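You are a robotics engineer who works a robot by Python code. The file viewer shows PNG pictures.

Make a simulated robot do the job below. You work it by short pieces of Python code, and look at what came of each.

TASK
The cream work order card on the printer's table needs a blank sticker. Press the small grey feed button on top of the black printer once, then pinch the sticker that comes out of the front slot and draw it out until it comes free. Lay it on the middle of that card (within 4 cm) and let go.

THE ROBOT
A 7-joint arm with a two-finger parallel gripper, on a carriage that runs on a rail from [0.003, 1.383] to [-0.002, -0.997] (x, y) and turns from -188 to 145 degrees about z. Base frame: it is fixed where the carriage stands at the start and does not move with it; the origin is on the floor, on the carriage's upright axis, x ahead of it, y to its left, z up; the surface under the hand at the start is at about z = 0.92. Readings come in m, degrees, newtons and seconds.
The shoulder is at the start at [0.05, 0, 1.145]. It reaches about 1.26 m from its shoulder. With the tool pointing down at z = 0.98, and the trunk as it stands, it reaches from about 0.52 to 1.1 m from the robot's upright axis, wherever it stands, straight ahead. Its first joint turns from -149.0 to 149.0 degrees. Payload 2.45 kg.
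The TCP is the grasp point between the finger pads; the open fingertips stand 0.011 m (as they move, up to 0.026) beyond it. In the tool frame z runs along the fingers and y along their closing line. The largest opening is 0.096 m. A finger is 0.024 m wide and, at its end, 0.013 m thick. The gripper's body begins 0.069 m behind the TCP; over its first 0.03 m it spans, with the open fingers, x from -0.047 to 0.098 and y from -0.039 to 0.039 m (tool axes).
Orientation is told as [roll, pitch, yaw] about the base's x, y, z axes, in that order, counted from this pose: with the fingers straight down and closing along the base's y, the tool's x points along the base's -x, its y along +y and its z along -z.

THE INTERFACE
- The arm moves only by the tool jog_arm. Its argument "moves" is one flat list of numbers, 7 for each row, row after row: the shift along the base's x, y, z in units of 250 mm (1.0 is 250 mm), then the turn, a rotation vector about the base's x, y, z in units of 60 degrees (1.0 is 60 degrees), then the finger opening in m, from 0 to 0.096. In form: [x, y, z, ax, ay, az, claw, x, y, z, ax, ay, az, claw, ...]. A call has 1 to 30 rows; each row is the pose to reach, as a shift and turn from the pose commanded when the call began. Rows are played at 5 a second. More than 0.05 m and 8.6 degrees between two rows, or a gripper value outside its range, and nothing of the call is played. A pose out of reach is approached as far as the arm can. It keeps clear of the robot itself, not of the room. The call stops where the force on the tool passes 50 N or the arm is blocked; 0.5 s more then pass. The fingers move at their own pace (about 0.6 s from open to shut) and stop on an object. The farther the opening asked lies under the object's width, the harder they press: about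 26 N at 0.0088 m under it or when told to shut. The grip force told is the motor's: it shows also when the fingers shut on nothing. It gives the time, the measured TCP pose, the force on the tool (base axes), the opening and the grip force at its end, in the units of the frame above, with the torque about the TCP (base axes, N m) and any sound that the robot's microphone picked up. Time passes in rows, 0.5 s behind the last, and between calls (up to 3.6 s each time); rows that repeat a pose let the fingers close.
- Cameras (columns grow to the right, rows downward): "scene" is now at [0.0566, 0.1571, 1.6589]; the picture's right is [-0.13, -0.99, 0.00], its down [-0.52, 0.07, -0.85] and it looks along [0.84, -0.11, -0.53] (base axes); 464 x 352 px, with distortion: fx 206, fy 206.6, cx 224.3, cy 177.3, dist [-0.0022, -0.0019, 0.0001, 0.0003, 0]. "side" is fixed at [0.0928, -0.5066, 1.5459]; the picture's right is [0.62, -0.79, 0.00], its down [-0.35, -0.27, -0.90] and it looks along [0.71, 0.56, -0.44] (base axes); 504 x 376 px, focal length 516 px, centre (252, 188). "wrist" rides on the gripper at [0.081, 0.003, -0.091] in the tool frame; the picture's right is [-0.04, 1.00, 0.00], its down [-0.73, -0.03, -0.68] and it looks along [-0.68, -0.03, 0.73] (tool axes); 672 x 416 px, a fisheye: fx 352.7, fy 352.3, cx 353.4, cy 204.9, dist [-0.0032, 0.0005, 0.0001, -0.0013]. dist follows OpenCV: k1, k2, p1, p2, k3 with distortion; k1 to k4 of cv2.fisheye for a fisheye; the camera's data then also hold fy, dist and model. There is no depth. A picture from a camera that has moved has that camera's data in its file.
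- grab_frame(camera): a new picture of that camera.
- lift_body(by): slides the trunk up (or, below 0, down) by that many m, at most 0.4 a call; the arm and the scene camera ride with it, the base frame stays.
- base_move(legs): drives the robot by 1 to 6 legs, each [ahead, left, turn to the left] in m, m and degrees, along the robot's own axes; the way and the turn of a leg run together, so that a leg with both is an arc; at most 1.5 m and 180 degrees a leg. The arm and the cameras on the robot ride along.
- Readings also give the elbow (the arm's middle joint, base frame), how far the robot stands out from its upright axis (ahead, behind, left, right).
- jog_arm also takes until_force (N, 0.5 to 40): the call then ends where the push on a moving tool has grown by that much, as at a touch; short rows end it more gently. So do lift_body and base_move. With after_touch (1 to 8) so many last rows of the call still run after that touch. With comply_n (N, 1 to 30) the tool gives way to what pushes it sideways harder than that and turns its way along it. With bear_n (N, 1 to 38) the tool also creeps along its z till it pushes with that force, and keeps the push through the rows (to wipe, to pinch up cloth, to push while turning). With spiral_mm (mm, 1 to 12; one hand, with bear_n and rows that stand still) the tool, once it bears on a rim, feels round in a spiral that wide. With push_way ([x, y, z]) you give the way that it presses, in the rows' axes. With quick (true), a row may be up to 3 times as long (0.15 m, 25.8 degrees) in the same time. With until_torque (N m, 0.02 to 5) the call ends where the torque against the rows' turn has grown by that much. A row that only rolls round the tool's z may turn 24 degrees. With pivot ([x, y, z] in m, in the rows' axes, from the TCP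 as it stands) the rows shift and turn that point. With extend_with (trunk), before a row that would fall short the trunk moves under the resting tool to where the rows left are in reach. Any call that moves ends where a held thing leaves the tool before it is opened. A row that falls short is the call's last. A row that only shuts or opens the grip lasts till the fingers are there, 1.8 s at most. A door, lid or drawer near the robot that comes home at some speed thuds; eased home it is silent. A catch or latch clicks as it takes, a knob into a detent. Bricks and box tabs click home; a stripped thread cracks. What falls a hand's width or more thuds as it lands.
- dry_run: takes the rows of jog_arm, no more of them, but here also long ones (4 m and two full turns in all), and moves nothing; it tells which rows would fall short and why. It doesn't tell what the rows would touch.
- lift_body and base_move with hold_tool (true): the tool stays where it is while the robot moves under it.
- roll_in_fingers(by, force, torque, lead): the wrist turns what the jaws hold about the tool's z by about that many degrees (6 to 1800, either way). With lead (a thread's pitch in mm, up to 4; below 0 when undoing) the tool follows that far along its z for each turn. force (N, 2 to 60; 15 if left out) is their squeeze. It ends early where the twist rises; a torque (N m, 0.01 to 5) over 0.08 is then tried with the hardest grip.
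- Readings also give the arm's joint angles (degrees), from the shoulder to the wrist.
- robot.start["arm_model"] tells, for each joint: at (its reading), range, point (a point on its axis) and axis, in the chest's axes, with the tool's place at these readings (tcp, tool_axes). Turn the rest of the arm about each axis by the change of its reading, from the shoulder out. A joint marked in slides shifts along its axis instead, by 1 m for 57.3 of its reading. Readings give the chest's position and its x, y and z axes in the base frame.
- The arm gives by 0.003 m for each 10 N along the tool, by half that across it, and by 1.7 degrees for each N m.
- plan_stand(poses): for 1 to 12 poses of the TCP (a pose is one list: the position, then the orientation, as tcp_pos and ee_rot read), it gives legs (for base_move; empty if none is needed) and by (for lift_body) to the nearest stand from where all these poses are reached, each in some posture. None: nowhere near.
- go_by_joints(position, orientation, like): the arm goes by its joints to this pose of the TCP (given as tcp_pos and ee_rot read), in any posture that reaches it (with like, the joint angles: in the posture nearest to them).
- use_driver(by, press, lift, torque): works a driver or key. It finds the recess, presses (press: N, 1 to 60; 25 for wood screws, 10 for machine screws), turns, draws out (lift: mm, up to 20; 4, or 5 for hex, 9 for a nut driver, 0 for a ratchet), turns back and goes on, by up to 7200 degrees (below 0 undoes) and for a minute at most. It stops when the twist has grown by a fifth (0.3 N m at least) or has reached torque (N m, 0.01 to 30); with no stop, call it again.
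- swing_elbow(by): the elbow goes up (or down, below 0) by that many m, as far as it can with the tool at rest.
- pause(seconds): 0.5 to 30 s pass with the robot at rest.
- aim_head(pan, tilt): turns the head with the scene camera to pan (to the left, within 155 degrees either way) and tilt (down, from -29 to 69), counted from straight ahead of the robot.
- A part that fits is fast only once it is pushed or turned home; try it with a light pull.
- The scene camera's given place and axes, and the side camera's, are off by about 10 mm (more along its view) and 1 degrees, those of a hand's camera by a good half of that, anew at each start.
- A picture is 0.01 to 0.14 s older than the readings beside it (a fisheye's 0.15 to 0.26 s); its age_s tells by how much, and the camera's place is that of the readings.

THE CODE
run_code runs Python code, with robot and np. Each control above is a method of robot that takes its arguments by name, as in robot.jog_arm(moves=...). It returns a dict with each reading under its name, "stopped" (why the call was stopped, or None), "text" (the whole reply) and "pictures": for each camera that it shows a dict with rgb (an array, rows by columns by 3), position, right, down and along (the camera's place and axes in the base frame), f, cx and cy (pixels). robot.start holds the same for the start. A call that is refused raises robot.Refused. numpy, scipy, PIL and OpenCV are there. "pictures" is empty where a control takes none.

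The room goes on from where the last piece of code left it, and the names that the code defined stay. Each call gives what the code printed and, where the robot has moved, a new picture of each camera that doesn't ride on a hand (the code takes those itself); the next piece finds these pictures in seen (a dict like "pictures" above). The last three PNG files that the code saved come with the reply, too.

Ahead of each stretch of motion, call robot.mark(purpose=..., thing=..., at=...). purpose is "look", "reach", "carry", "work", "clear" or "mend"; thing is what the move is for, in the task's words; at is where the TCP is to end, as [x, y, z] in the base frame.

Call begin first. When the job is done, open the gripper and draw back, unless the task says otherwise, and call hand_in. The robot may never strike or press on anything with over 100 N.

Request:
begin()

```text
The code runs in /workdir/runs/start0.
t: 0.0
tcp_pos: [0.8986, 0.1579, 1.2469]
ee_rot: [0.0, -0.1, 0.0]
contact_force: [0.0, 0.3, -0.6]
moment: [0.02, 0.0, 0.0]
grip_width: 0.0961
grip_force: 0.0
joint angles: [-10.5, 110.2, 13.2, 13.2, 0.0, -110.2, 10.5]
elbow: [0.8064, 0.1391, 1.429]
trunk travel left (down, up): [-0.65, 0.06]
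robot x, y, heading: [0.0013, -0.0003, -0.1]
stands out: [0.946, 0.267, 1.593, 1.208]
chest position: [0.0002, -0.0006, 1.146]
chest axes: [[1.0, 0.0, 0.0], [0.0, 1.0, 0.0], [0.0, 0.0, 1.0]]
head pan, tilt: [-7.2, 31.9]
at 0 s; pictures: scene, side
```

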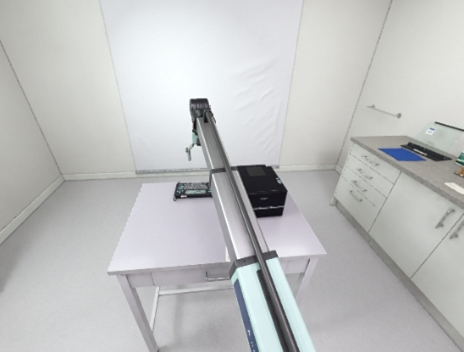

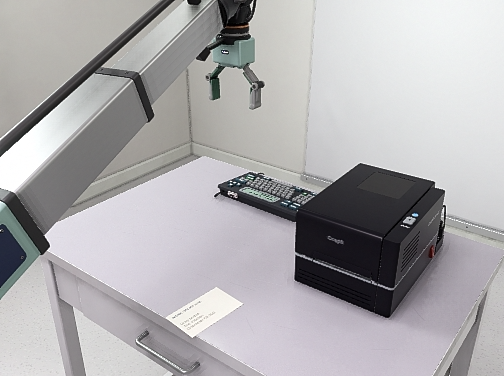

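```python
from PIL import Image
import cv2, json
print(robot.start.keys())
print(robot.start['arm_model'])
P={}
for c in ['scene','side','wrist']:
    r=robot.grab_frame(camera=c)
    P[c]=r['pictures'][c]
    print(c,{k:v for k,v in P[c].items() if k!='rgb'})
def save(p,name,box=None,s=3):
    im=Image.fromarray(p['rgb'] if isinstance(p,dict) else p)
    if box: im=im.crop(box)
    im=im.resize((int(im.width*s),int(im.height*s)),Image.LANCZOS); im.save(name)
save(P['side'],'side.png',(270,150,470,330),5)
save(P['scene'],'scene.png',(150,140,330,290),5)
save(P['wrist'],'wrist.png',None,2)
```

```text
dict_keys(['stopped', 'text', 't', 'tcp_pos', 'ee_rot', 'contact_force', 'moment', 'grip_width', 'grip_force', 'joint angles', 'elbow', 'trunk travel left (down, up)', 'robot x, y, heading', 'stands out', 'chest position', 'chest axes', 'head pan, tilt', 'pictures', 'arm_model'])
{'at': [-10.54, 110.23, 13.2, 13.2, 0.0, -110.23, 10.54], 'range': [[-147.0, 147.0], [38.0, 138.0], [0.0, 17.0], [0.0, 17.0], [-164.0, 164.0], [-115.0, 115.0], [-172.0, 172.0]], 'point': [[0.05, 0.0, -0.13], [0.05, 0.0, 0.0], [0.5762, 0.0979, 0.1972], [0.8073, 0.1409, 0.2838], [0.8073, 0.1409, 0.2838], [0.8995, 0.1581, 0.3184], [0.8995, 0.158, 0.2534]], 'axis': [[0.0, 0.0, -1.0], [0.1829, -0.9831, 0.0], [0.9225, 0.1716, 0.3458], [0.9225, 0.1716, 0.3458], [0.9225, 0.1716, 0.3458], [0.1829, -0.9831, 0.0], [0.0, -0.0001, -1.0]], 'slides': [False, False, True, True, False, False, False], 'tcp': [0.8995, 0.158, 0.1018], 'tool_axes': [[-1.0, 0.0, 0.0], [0.0, 1.0, -0.0001], [0.0, -0.0001, -1.0]]}
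scene {'position': array([0.0566, 0.1571, 1.6589]), 'right': array([-0.1261, -0.992 ,  0.    ]), 'down': array([-0.5247,  0.0667, -0.8486]), 'along': array([ 0.8419, -0.107 , -0.529 ]), 'f': 206.0, 'cx': 224.3, 'cy': 177.3, 'fy': 206.6, 'dist': array([-0.0022, -0.0019,  0.0001,  0.0003,  0.    ]), 'model': 'radial', 'age_s': 0.049}
side {'position': array([ 0.0928, -0.5066,  1.5459]), 'right': array([ 0.619 , -0.7854,  0.    ]), 'down': array([-0.3455, -0.2723, -0.8981]), 'along': array([ 0.7054,  0.5559, -0.4399]), 'f': 516.5, 'cx': 252.0, 'cy': 188.0, 'age_s': 0.104}
wrist {'position': array([0.8174, 0.1616, 1.3384]), 'right': array([3.930e-02, 9.992e-01, 4.000e-04]), 'down': array([ 0.7332, -0.0291,  0.6794]), 'along': array([ 0.6788, -0.0263, -0.7338]), 'f': 352.7, 'cx': 353.4, 'cy': 204.9, 'fy': 352.3, 'dist': array([-0.0032,  0.0005,  0.0001, -0.0013]), 'model': 'fisheye', 'age_s': 0.215}
at 0 s; pictures: side.png, scene.png, wrist.png
```

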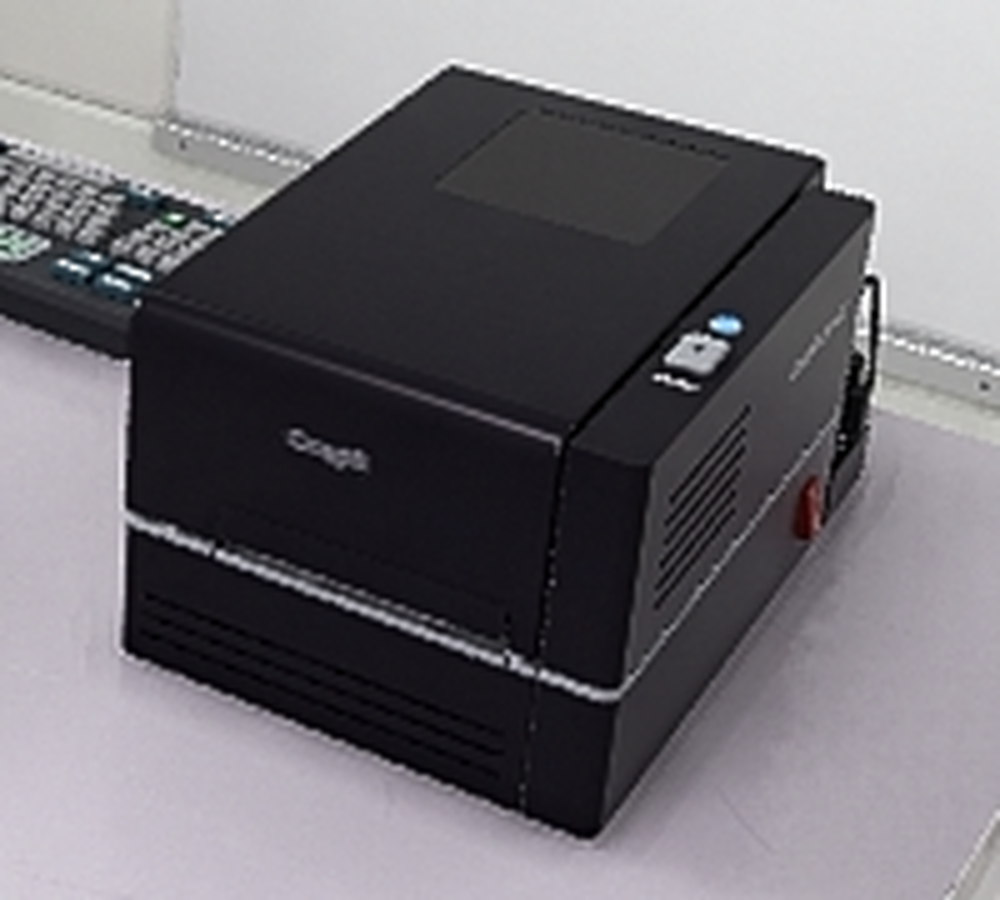

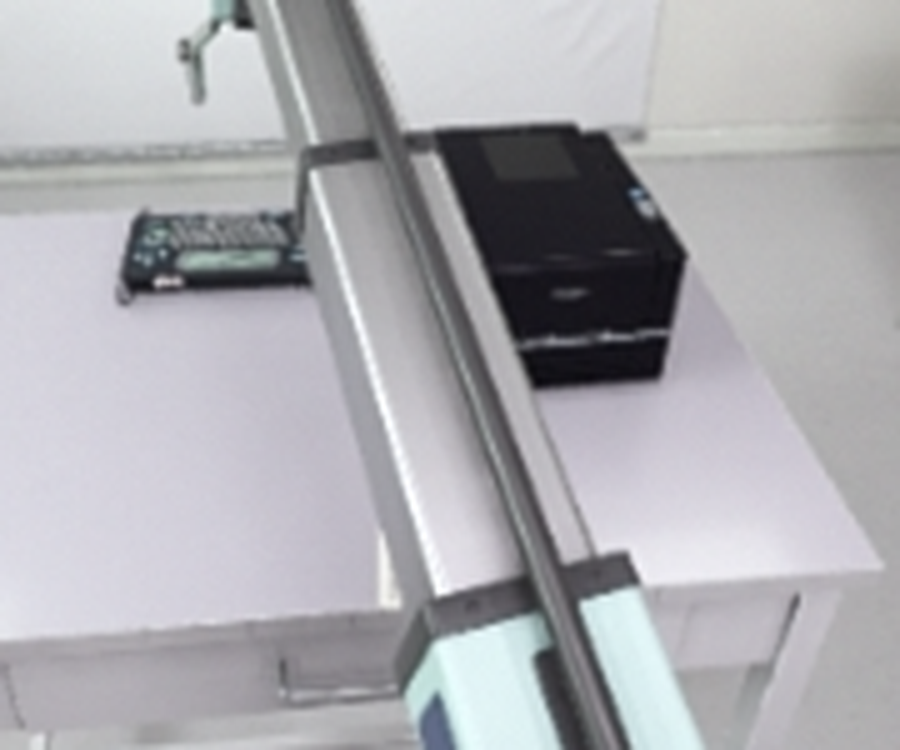

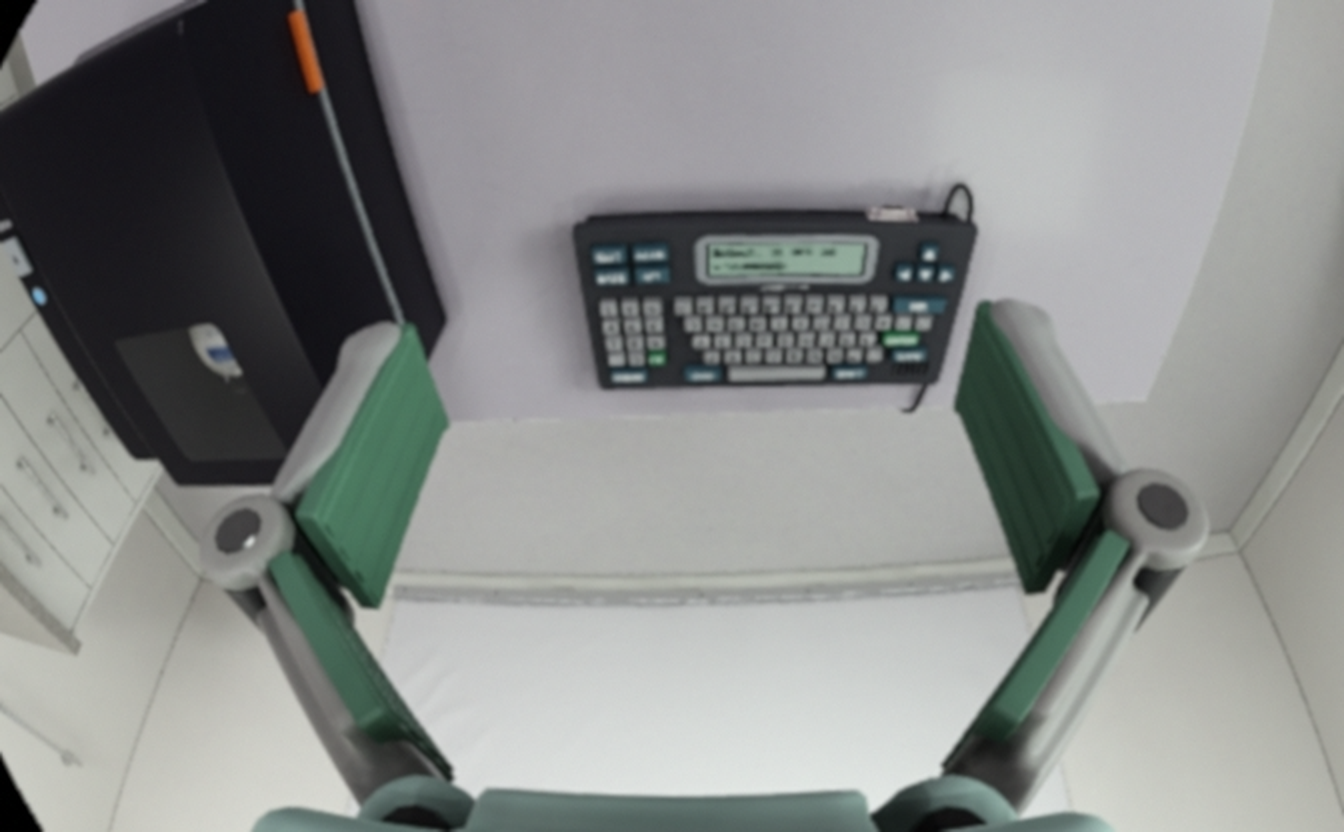

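```python
def ray(p,u,v):
    fy=p.get('fy',p['f'])
    K=np.array([[p['f'],0,p['cx']],[0,fy,p['cy']],[0,0,1.]])
    pt=np.array([[[u,v]]],float)
    if p.get('model')=='fisheye':
        x,y=cv2.fisheye.undistortPoints(pt,K,np.array(p['dist'],float))[0,0]
    elif 'dist' in p:
        x,y=cv2.undistortPoints(pt,K,np.array(p['dist'],float))[0,0]
    else:
        x,y=(u-p['cx'])/p['f'],(v-p['cy'])/fy
    d=np.array(p['right'])*x+np.array(p['down'])*y+np.array(p['along'])
    return np.array(p['position']),d/np.linalg.norm(d)
def proj(p,X):
    X=np.atleast_2d(X).astype(float)-p['position']
    c=np.stack([X@p['right'],X@p['down'],X@p['along']],1)
    fy=p.get('fy',p['f'])
    K=np.array([[p['f'],0,p['cx']],[0,fy,p['cy']],[0,0,1.]])
    if p.get('model')=='fisheye':
        return cv2.fisheye.projectPoints(c[None],np.zeros(3),np.zeros(3),K,np.array(p['dist'],float))[0][0]
    return cv2.projectPoints(c,np.zeros(3),np.zeros(3),K,np.array(p.get('dist',np.zeros(5)),float))[0][:,0]
def tri(*obs):
    A=np.zeros((3,3));b=np.zeros(3);R=[]
    for p,u,v in obs:
        o,d=ray(p,u,v);M=np.eye(3)-np.outer(d,d);A+=M;b+=M@o;R.append((o,M))
    X=np.linalg.solve(A,b)
    return X.round(4),[round(float(np.linalg.norm(M@(X-o))),4) for o,M in R]
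def onz(p,u,v,z):
    o,d=ray(p,u,v);return (o+d*(z-o[2])/d[2]).round(4)
S=lambda x,y:(P['side'],270+(x+.5)/5-.5,150+(y+.5)/5-.5)
C=lambda x,y:(P['scene'],150+(x+.5)/5-.5,140+(y+.5)/5-.5)
W=lambda x,y:(P['wrist'],(x+.5)/2-.5,(y+.5)/2-.5)
print('button',tri(S(697,351),C(646,208),W(14,258)),tri(S(697,351),W(14,258)),tri(S(697,351),C(646,208)))
print('led',tri(S(726,324),C(637,195),W(39,296)),tri(S(726,324),W(39,296)))
print('FR bottom',tri(S(595,838),C(662,377)))
print('FR top',tri(S(652,465),C(686,257)))
print('BL top',tri(S(452,66),C(437,130)))
print('FL top',tri(S(140,298),W(182,22)))
print('kbd',tri((P['side'],218.5,185),C(120,270),W(975,228)))
print('tableFR',onz(*C(880,568),0.92),'FL',onz(P['scene'],107,271,.92))
for z in (0.9,0.92):
  print(z,'bottom FL',onz(*S(124,655),z),'FR',onz(*S(595,838),z),'BR',onz(*S(862,480),z))
save(P['side'],'side.png',(140,260,280,370),7)
save(P['side'],'side2.png',None,2.5)
```

```text
button (array([ 0.9039, -0.2313,  1.0882]), [0.0042, 0.0063, 0.0093]) (array([ 0.9058, -0.23  ,  1.0912]), [0.0064, 0.0064]) (array([ 0.8958, -0.2296,  1.0882]), [0.0016, 0.0016])
led (array([ 0.9331, -0.2309,  1.0857]), [0.0045, 0.0067, 0.0088]) (array([ 0.9353, -0.2286,  1.0887]), [0.0059, 0.0059])
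FR bottom (array([ 0.8235, -0.2446,  0.9233]), [0.0016, 0.0016])
FR top (array([ 0.8233, -0.2447,  1.0799]), [0.0037, 0.0037])
BL top (array([ 1.067 , -0.044 ,  1.0946]), [0.0016, 0.0016])
FL top (array([ 0.8236, -0.047 ,  1.0846]), [0.0062, 0.0062])
kbd (array([1.0161, 0.3239, 0.9588]), [0.0128, 0.0102, 0.0034])
tableFR [ 0.5723 -0.3442  0.92  ] FL [0.6023 0.5525 0.92  ]
0.9 bottom FL [ 0.839  -0.0309  0.9   ] FR [ 0.8535 -0.2344  0.9   ] BR [ 1.1627 -0.2236  0.9   ]
0.92 bottom FL [ 0.8159 -0.0456  0.92  ] FR [ 0.83   -0.2428  0.92  ] BR [ 1.1296 -0.2324  0.92  ]
at 0 s; pictures: side.png, side2.png
```

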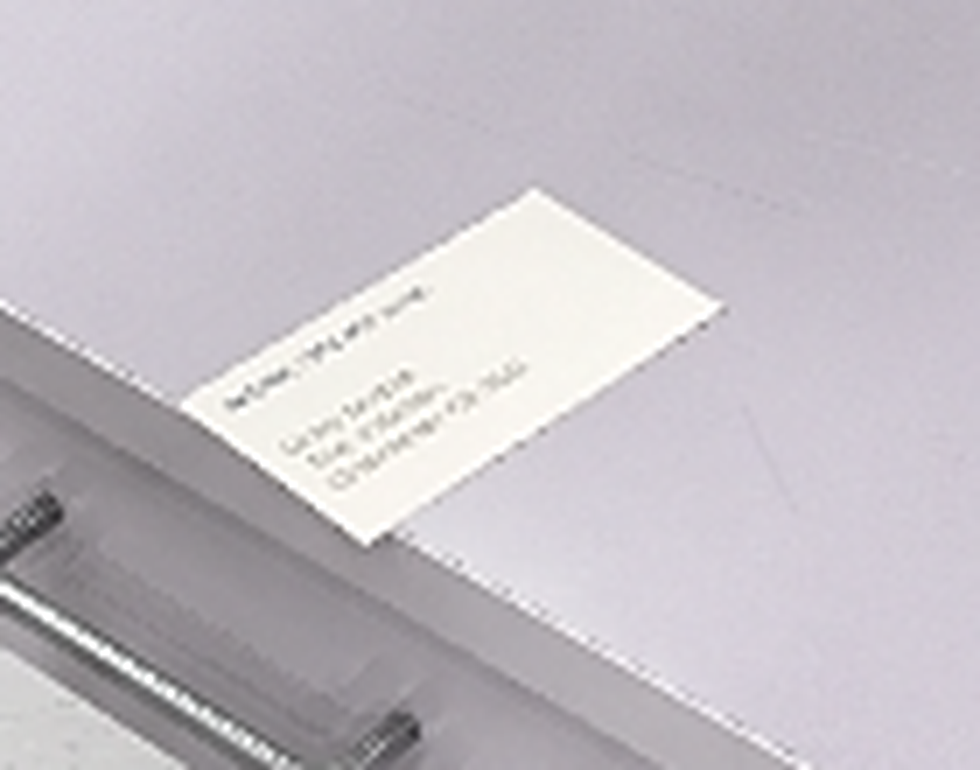

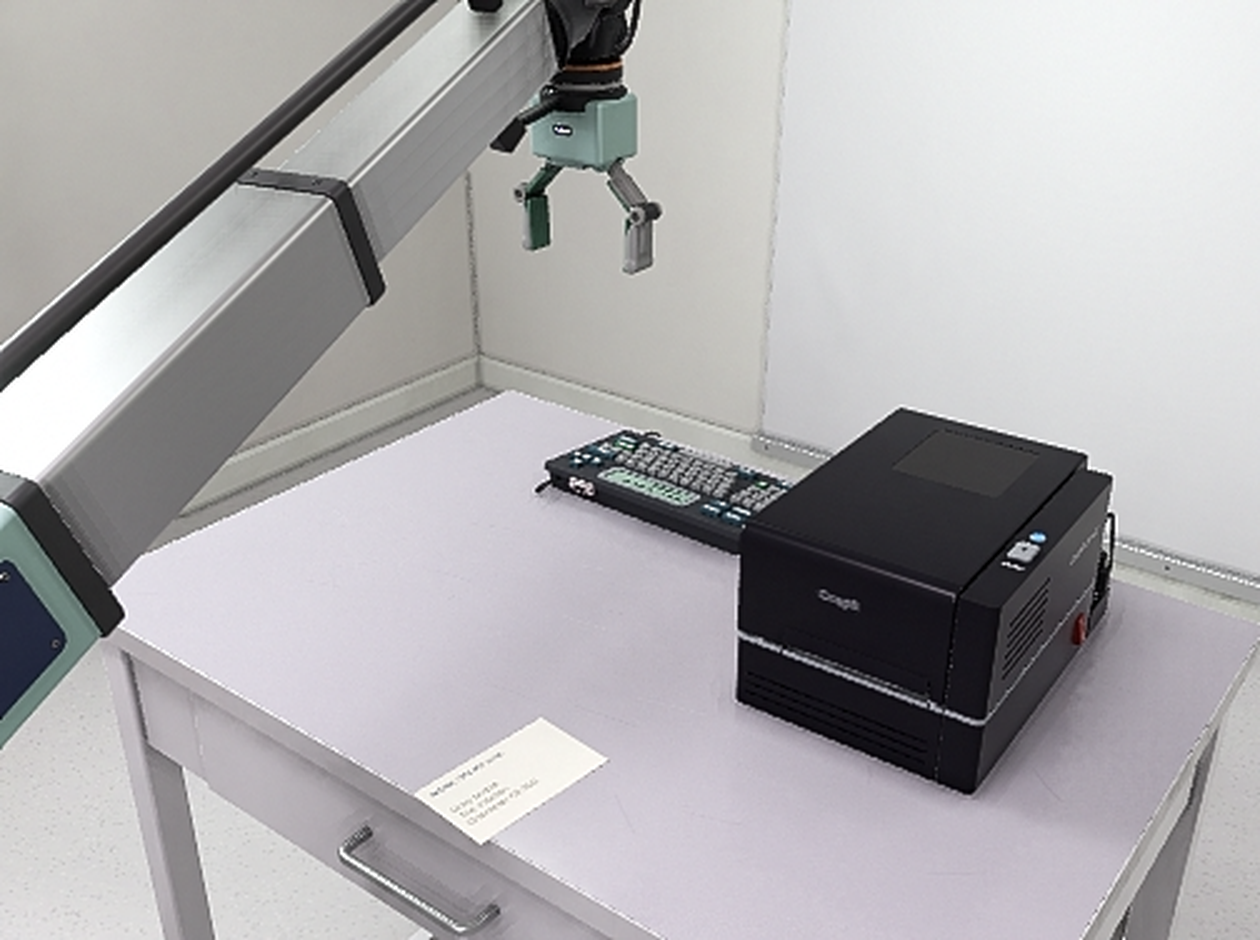

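```python
from scipy.spatial.transform import Rotation as Rot, Slerp
R0=np.diag([-1.,1,-1])
def Rof(e): return Rot.from_euler('xyz',e,degrees=True).as_matrix()@R0
def eul(R): return Rot.from_matrix(R@R0.T).as_euler('xyz',degrees=True)
def Rtool(yaw,down,roll=0):
    # fingers point along heading yaw, 'down' degrees under level; camera on the left; closing line in the upright plane
    return Rot.from_euler('z',yaw,degrees=True).as_matrix()@Rot.from_euler('y',down-90,degrees=True).as_matrix()@Rot.from_euler('z',-90,degrees=True).as_matrix()@R0@Rot.from_euler('z',roll,degrees=True).as_matrix()
print(Rtool(0,90).round(2),Rtool(0,0).round(2))
state=dict(robot.start)
def cur(): return np.array(state['tcp_pos'],float),Rof(state['ee_rot'])
def rows_to(way,g0=None,step=0.04,ang=7.0,ease=True,nmin=2):
    # way: list of (pos,R,grip); a smooth path through them
    from scipy.interpolate import PchipInterpolator
    p0,Rc=cur()
    ps=[p0]+[np.array(w[0],float) for w in way]; Rs=[Rc]+[w[1] for w in way]
    gs=[way[0][2] if g0 is None else g0]+[w[2] for w in way]
    L=[max(np.linalg.norm(ps[i+1]-ps[i])/step,np.degrees(Rot.from_matrix(Rs[i+1]@Rs[i].T).magnitude())/ang,1e-3) for i in range(len(way))]
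    s=np.r_[0,np.cumsum(L)]
    pi=PchipInterpolator(s,np.array(ps)); sl=Slerp(s,Rot.from_matrix(np.array(Rs)))
    n=max(nmin,int(np.ceil(s[-1]))+(2 if ease else 0))
    while True:
        w=np.ones(n)
        if ease and n>=4: w[0]=w[-1]=0.35; w[1]=w[-2]=0.75
        t=np.clip(np.cumsum(w)/w.sum()*s[-1],0,s[-1])
        Pp=pi(t);RR=sl(t)
        dp=np.linalg.norm(np.diff(np.vstack([p0,Pp]),axis=0),axis=1).max()
        al=Rot.concatenate([Rot.from_matrix(Rc),RR]); da=np.degrees((al[1:]*al[:-1].inv()).magnitude()).max()
        if dp<0.049 and da<8.4: break
        n+=1
    rv=np.degrees((RR*Rot.from_matrix(Rc).inv()).as_rotvec())
    return np.c_[(Pp-p0)/0.25,rv/60,np.interp(t,s,gs)]
def jog(rows,**k):
    global state
    r=robot.jog_arm(moves=[float(x) for x in np.ravel(rows)],**k); state=r; print(r['text']); return r
def dry(rows):
    print(robot.dry_run(moves=[float(x) for x in np.ravel(rows)])['text'])
card=[onz(P['side'],140+(x+.5)/7-.5,260+(y+.5)/7-.5,0.922) for x,y in [(534,188),(725,308),(368,547),(181,405)]]
print(np.array(card),np.mean(card,0))
def onx(p,u,v,x):
    o,d=ray(p,u,v);return (o+d*(x-o[0])/d[0]).round(4)
print('slot',onx(*S(218,540),0.82),onx(*S(505,645),0.82))
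rw=rows_to([([0.90,-0.231,1.185],Rtool(0,90),0.0)],g0=0.096)
print(len(rw)); dry(rw)
for pos,R in [([0.79,-0.13,0.99],Rtool(0,15)),([0.70,-0.13,0.99],Rtool(0,15)),([0.60,0.02,0.94],Rtool(0,40)),([0.63,-0.02,0.94],Rtool(80,40))]:
    print(pos,robot.plan_stand(poses=[list(pos)+[float(a) for a in eul(R)]])['text'])
```

```text
[[-0.  1.  0.]
 [ 1.  0.  0.]
 [ 0.  0. -1.]] [[-0.  0.  1.]
 [ 1.  0.  0.]
 [-0.  1. -0.]]
[[ 7.016e-01  6.410e-02  9.220e-01]
 [ 6.939e-01 -1.160e-02  9.220e-01]
 [ 5.682e-01 -5.000e-04  9.220e-01]
 [ 5.761e-01  7.450e-02  9.220e-01]] [0.63495  0.031625 0.922   ]
slot [ 0.82   -0.0834  0.9888] [ 0.82   -0.2037  0.9938]
15
every row is in reach
[0.79, -0.13, 0.99] legs: []
by: 0.0
[0.7, -0.13, 0.99] legs: []
by: 0.0
[0.6, 0.02, 0.94] legs: []
by: -0.4
[0.63, -0.02, 0.94] legs: []
by: 0.0
at 0 s; pictures: scene, side
```

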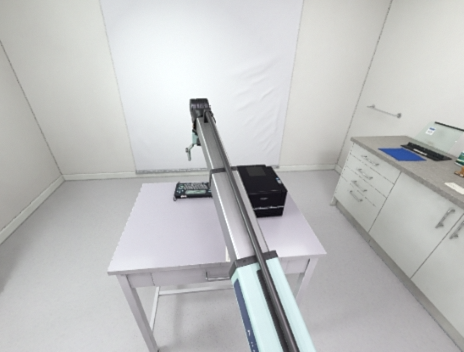

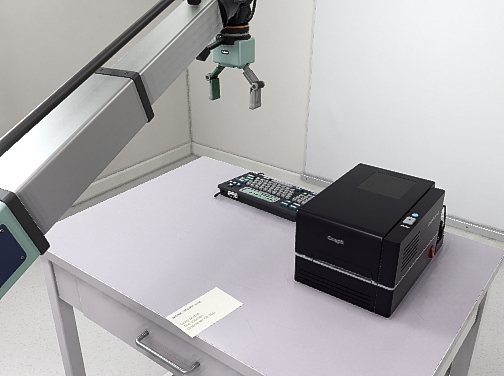

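```python
robot.mark(purpose='reach',thing='grey feed button',at=[0.90,-0.231,1.165])
rw=rows_to([([0.90,-0.12,1.215],Rot.from_euler('z',-65,degrees=True).as_matrix()@R0,0.0),([0.90,-0.231,1.165],Rtool(0,90),0.0)],g0=0.096)
r=jog(rw)
def grab(c): return robot.grab_frame(camera=c)['pictures'][c]
w1=grab('wrist');s1=grab('side');c1=grab('scene'); st1=dict(state)
save(w1,'wrist.png',None,2)
save(s1,'side.png',(340,100,480,260),6)
```

```text
t: 3.5
tcp_pos: [0.9012, -0.2291, 1.165]
ee_rot: [-0.1, 0.3, -89.9]
contact_force: [0.0, 0.4, 0.2]
moment: [0.05, 0.02, 0.02]
grip_width: 0.0
grip_force: 20.9
joint angles: [15.1, 105.0, 13.0, 13.0, 0.3, -105.1, 74.8]
elbow: [0.8103, -0.2049, 1.3543]
joints allow a turn about the tool's z of: [90.0, -240.0]
trunk travel left (down, up): [-0.65, 0.06]
robot x, y, heading: [0.0013, -0.0003, -0.1]
stands out: [0.947, 0.267, 1.593, 1.208]
chest position: [0.0002, -0.0006, 1.146]
chest axes: [[1.0, 0.0, 0.0], [0.0, 1.0, 0.0], [0.0, 0.0, 1.0]]
head pan, tilt: [-7.2, 31.9]
at 4 s; pictures: scene, side, wrist.png, side.png
```

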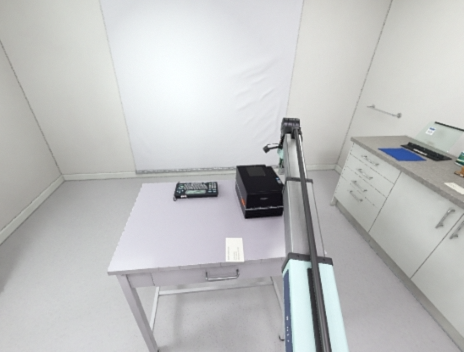

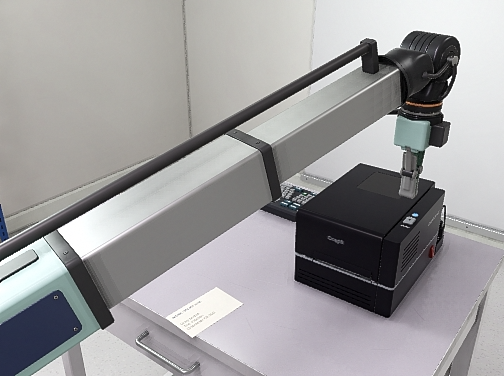

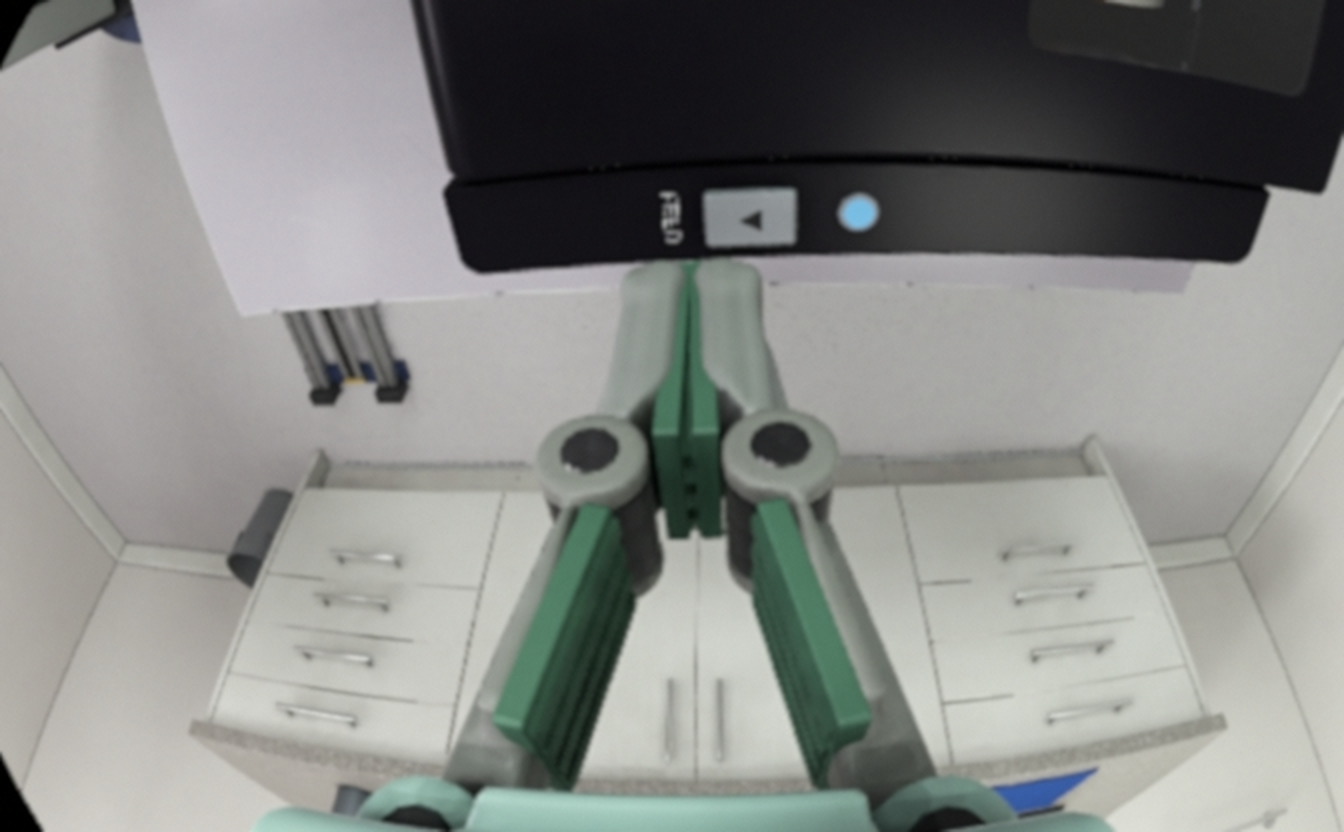

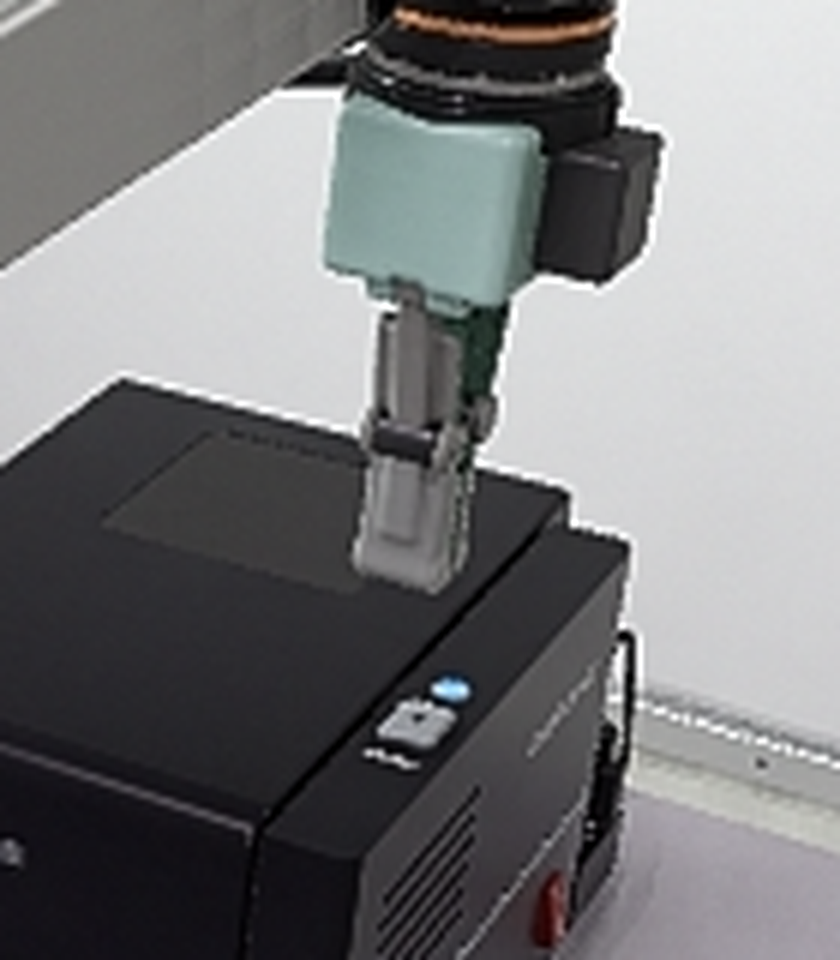

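```python
W1=lambda x,y:(w1,(x+.5)/2-.5,(y+.5)/2-.5)
S1=lambda x,y:(s1,340+(x+.5)/6-.5,100+(y+.5)/6-.5)
print('button w1+w0',tri(W1(750,217),W(14,258)),'w1+side',tri(W1(750,217),S(697,349)))
print('led w1+w0',tri(W1(858,212),W(39,296)),'w1+side',tri(W1(858,212),S(726,324)))
p,R=cur()
def tool2w(q,st=None):
    st=st or state
    return np.array(st['tcp_pos'])+np.atleast_2d(q)@Rof(st['ee_rot']).T
tips=np.array([[0.012,0,0.026],[0.012,0.013,0.026],[0.012,-0.013,0.026],[-0.012,0,0.026],[-0.012,-0.013,0.026],[0,0,0]])
print('wrist',(proj(w1,tool2w(tips))+.5)*2-.5)
print('side',(proj(s1,tool2w(tips))-[340,100]+.5)*6-.5)
for z in (1.08,1.085,1.09):
    print(z,[onz(*W1(x,y),z) for x,y in [(704,189),(797,187),(796,245),(706,247),(750,217),(750,160),(750,256)]])
```

```text
button w1+w0 (array([ 0.9107, -0.2273,  1.0984]), [0.0025, 0.0025]) w1+side (array([ 0.9113, -0.2288,  1.0852]), [0.0045, 0.0045])
led w1+w0 (array([ 0.9391, -0.2272,  1.0953]), [0.0016, 0.0016]) w1+side (array([ 0.9404, -0.2283,  1.0831]), [0.0049, 0.0049])
wrist [[698.08860749 269.82054202]
 [765.99976923 267.83917194]
 [630.62601987 272.65324459]
 [703.42328345 366.42746527]
 [642.49254308 368.44651954]
 [700.02906519 407.84352353]]
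side [[403.60769088 555.12740207]
 [421.38179693 539.78901694]
 [385.47088185 570.77878623]
 [482.55711583 578.41119319]
 [464.96702662 594.53741766]
 [455.7238443  486.10570838]]
1.08 [array([ 0.9016, -0.2269,  1.08  ]), array([ 0.9267, -0.2268,  1.08  ]), array([ 0.9269, -0.2451,  1.08  ]), array([ 0.9014, -0.2451,  1.08  ]), array([ 0.9139, -0.2358,  1.08  ]), array([ 0.914 , -0.2187,  1.08  ]), array([ 0.9138, -0.2484,  1.08  ])]
1.085 [array([ 0.9017, -0.2246,  1.085 ]), array([ 0.9261, -0.2246,  1.085 ]), array([ 0.9263, -0.2423,  1.085 ]), array([ 0.9015, -0.2423,  1.085 ]), array([ 0.9137, -0.2333,  1.085 ]), array([ 0.9138, -0.2166,  1.085 ]), array([ 0.9136, -0.2455,  1.085 ])]
1.09 [array([ 0.9018, -0.2223,  1.09  ]), array([ 0.9255, -0.2223,  1.09  ]), array([ 0.9257, -0.2395,  1.09  ]), array([ 0.9017, -0.2395,  1.09  ]), array([ 0.9134, -0.2308,  1.09  ]), array([ 0.9135, -0.2146,  1.09  ]), array([ 0.9134, -0.2426,  1.09  ])]
at 4 s; pictures: none, as the robot has not moved
```

```python
W1c=lambda x,y:W1(x+7,y+5)
W0c=lambda x,y:W(x+7,y+5)
Sc=lambda x,y:(P['side'],270+(x+.5)/5-.5+4.8,150+(y+.5)/5-.5-0.1)
print('button',tri(W1c(750,217),Sc(697,349)),tri(W1c(750,217),W0c(14,258)),tri(W1c(750,217),Sc(697,349),W0c(14,258)))
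print('led',tri(W1c(858,212),Sc(726,324)),tri(W1c(858,212),W0c(39,296)))
print('corner FR top',tri(W1c(472,271),Sc(652,465)),'BR top',tri(W1c(1245,262),Sc(873,203)))
print('lid BR',tri(W1c(1322,190),Sc(825,160)),'lid FR',tri(W1c(462,178),Sc(563,440)))
save(c1,'scene.png',(200,150,310,280),7)
```

```text
button (array([ 0.9147, -0.2336,  1.0845]), [0.0016, 0.0016]) (array([ 0.9147, -0.2302,  1.0942]), [0.0003, 0.0003]) (array([ 0.9145, -0.2341,  1.0877]), [0.001, 0.0039, 0.0038])
led (array([ 0.9445, -0.2331,  1.082 ]), [0.002, 0.002]) (array([ 0.9441, -0.2308,  1.0902]), [0.0003, 0.0003])
corner FR top (array([ 0.8336, -0.2501,  1.081 ]), [0.0001, 0.0001]) BR top (array([ 1.083 , -0.2405,  1.0834]), [0.0047, 0.0047])
lid BR (array([ 1.1109, -0.2099,  1.0827]), [0.0039, 0.0039]) lid FR (array([ 0.8356, -0.2193,  1.0782]), [0.0016, 0.0016])
at 4 s; pictures: scene.png
```

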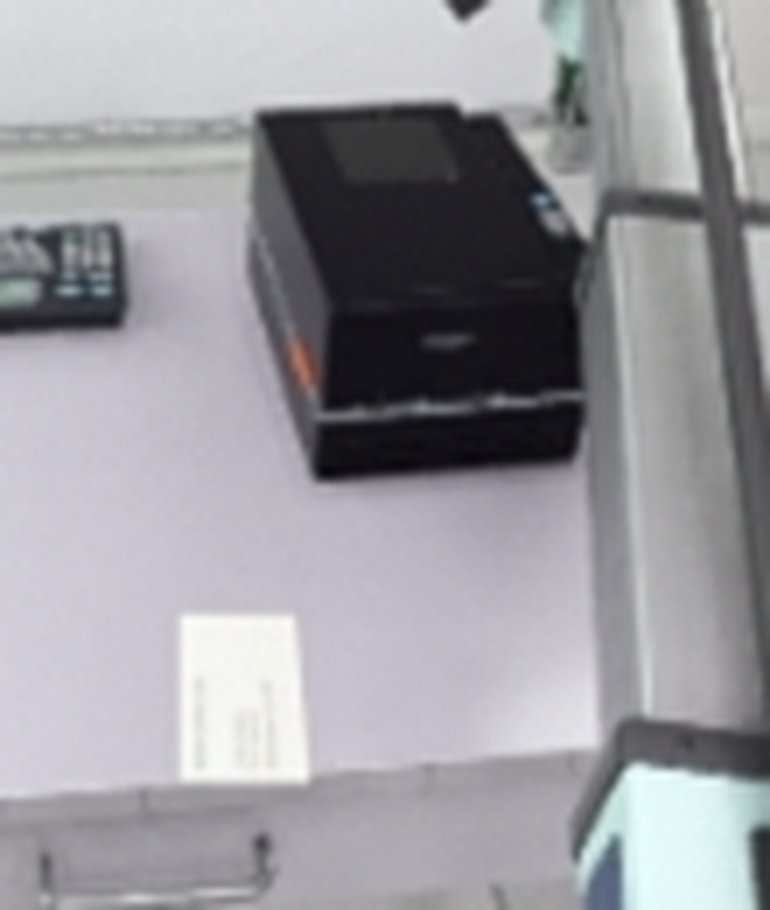

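```python
robot.mark(purpose='reach',thing='grey feed button',at=[0.9145,-0.2345,1.126])
rw=rows_to([([0.9145,-0.2345,1.126],Rtool(0,90),0.0)],step=0.02)
r=jog(rw)
w2=grab('wrist');s2=grab('side'); st2=dict(state)
save(w2,'wrist.png',(220,60,480,220),5)
save(s2,'side.png',(380,170,450,250),10)
```

```text
t: 5.1
tcp_pos: [0.9157, -0.2364, 1.1261]
ee_rot: [-0.1, -0.3, -90.0]
contact_force: [-0.5, 0.3, 0.5]
moment: [-0.04, -0.01, -0.02]
grip_width: 0.0
grip_force: 21.4
joint angles: [15.2, 102.4, 13.1, 13.1, -0.3, -102.5, 74.7]
elbow: [0.8218, -0.2123, 1.3229]
joints allow a turn about the tool's z of: [90.0, -240.0]
trunk travel left (down, up): [-0.65, 0.06]
robot x, y, heading: [0.0013, -0.0003, -0.1]
stands out: [0.961, 0.267, 1.593, 1.208]
chest position: [0.0002, -0.0006, 1.146]
chest axes: [[1.0, 0.0, 0.0], [0.0, 1.0, 0.0], [0.0, 0.0, 1.0]]
head pan, tilt: [-7.2, 31.9]
at 5 s; pictures: scene, side, wrist.png, side.png
```

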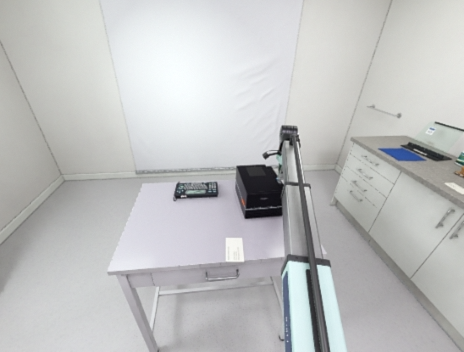

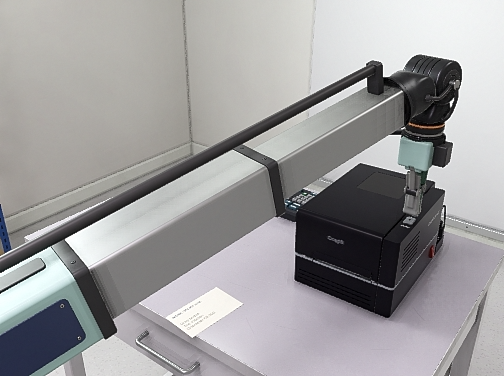

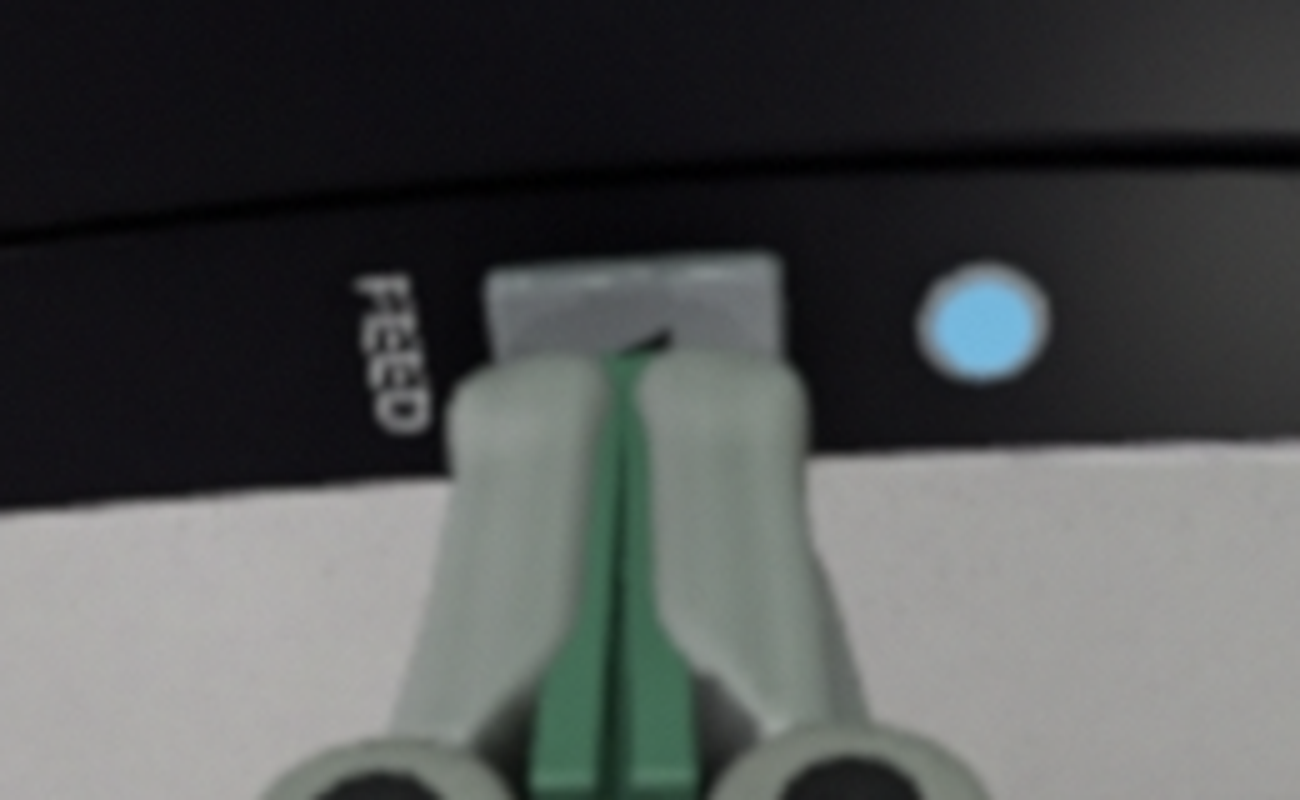

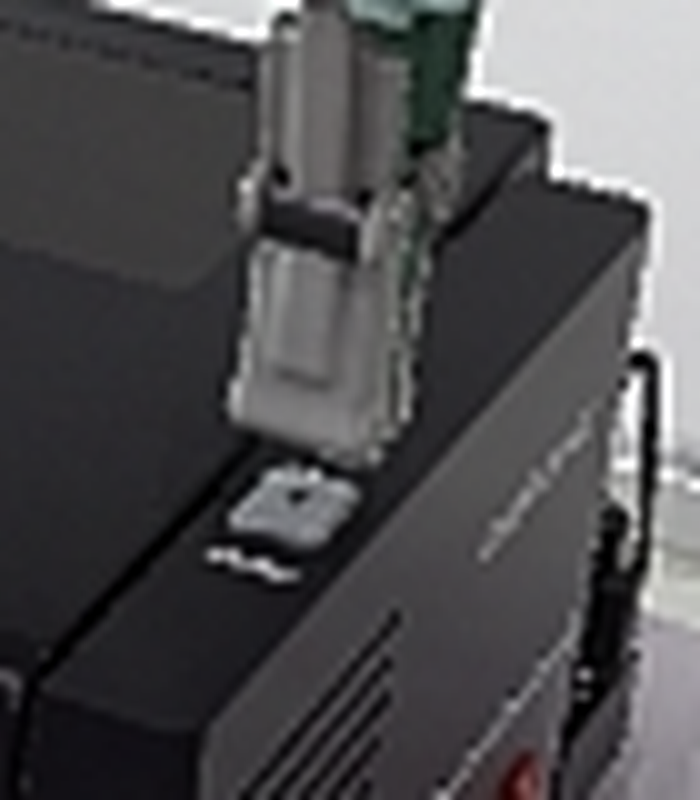

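```python
robot.mark(purpose='work',thing='grey feed button',at=[0.915,-0.235,1.110])
dz=[-0.004,-0.008]+list(np.arange(-0.010,-0.0261,-0.0016))
rows=[[0,0.0012/0.25,z/0.25,0,0,0,0] for z in dz]
rows+=[[0,0.0012/0.25,0.001/0.25,0,0,0,0],[0,0.0012/0.25,0.014/0.25,0,0,0,0]]
r=jog(np.array(rows),until_force=5.5,after_touch=2)
w3=grab('wrist');s3=grab('side')
save(w3,'wrist.png',None,2)
save(s3,'side.png',(250,170,450,330),5)
```

```text
t: 8.7
tcp_pos: [0.9141, -0.2343, 1.1501]
ee_rot: [-0.1, -0.3, -90.0]
contact_force: [0.4, 0.2, -0.3]
moment: [0.0, 0.02, 0.02]
grip_width: 0.0
grip_force: 21.2
joint angles: [15.2, 103.9, 13.2, 13.2, -0.3, -103.9, 74.7]
elbow: [0.8192, -0.21, 1.3424]
joints allow a turn about the tool's z of: [90.0, -240.0]
a touch in row 11; it went on from row 14
trunk travel left (down, up): [-0.65, 0.06]
robot x, y, heading: [0.0013, -0.0003, -0.1]
stands out: [0.959, 0.267, 1.593, 1.208]
chest position: [0.0002, -0.0006, 1.146]
chest axes: [[1.0, 0.0, 0.0], [0.0, 1.0, 0.0], [0.0, 0.0, 1.0]]
head pan, tilt: [-7.2, 31.9]
heard: click
at 9 s; pictures: scene, side, wrist.png, side.png
```

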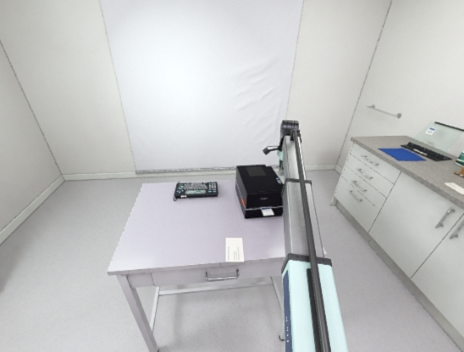

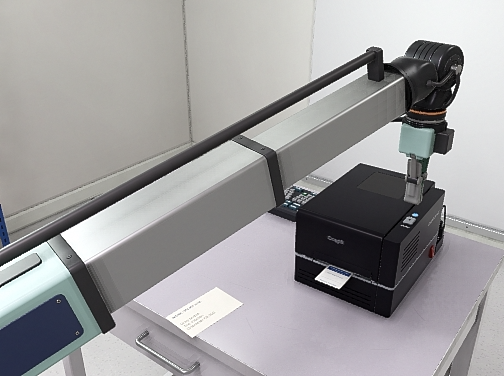

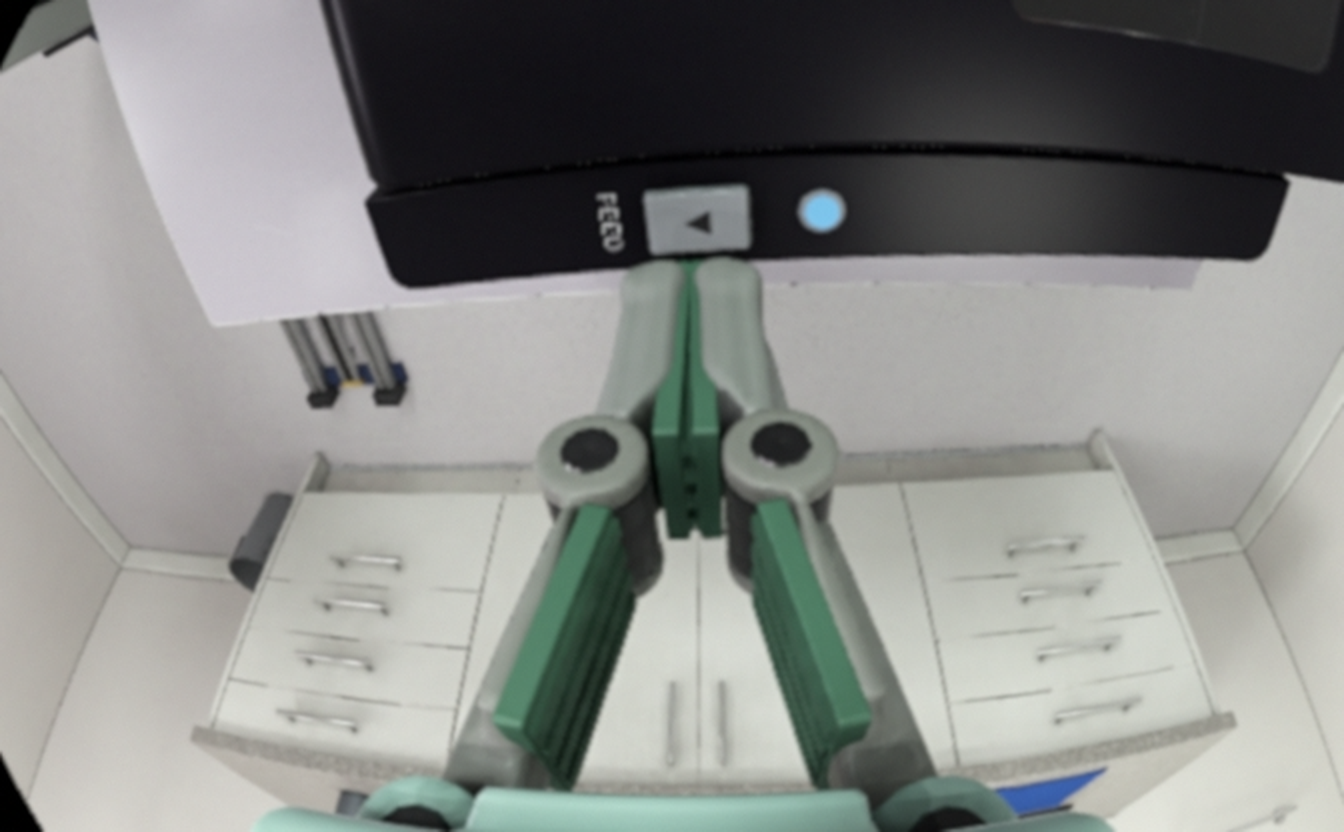

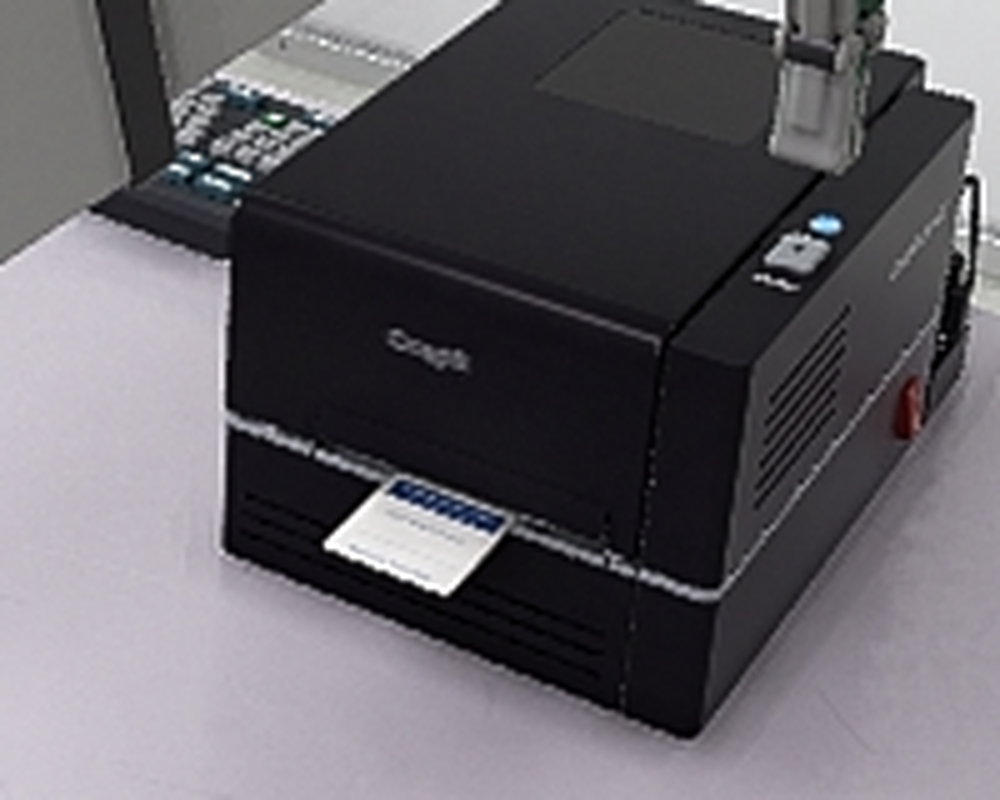

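```python
def avg(c,n=6):
    ps=[grab(c) for _ in range(n)]
    p=dict(ps[0]);p['rgb']=np.mean([q['rgb'] for q in ps],0).round().astype(np.uint8);return p
s3=avg('side');c3=avg('scene');st3=dict(state)
save(s3,'side.png',(300,250,370,305),14)
save(c3,'scene.png',(230,160,295,225),14)
save(c3,'scene2.png',(215,228,255,270),20)
```

```text
at 9 s; pictures: side.png, scene.png, scene2.png
```

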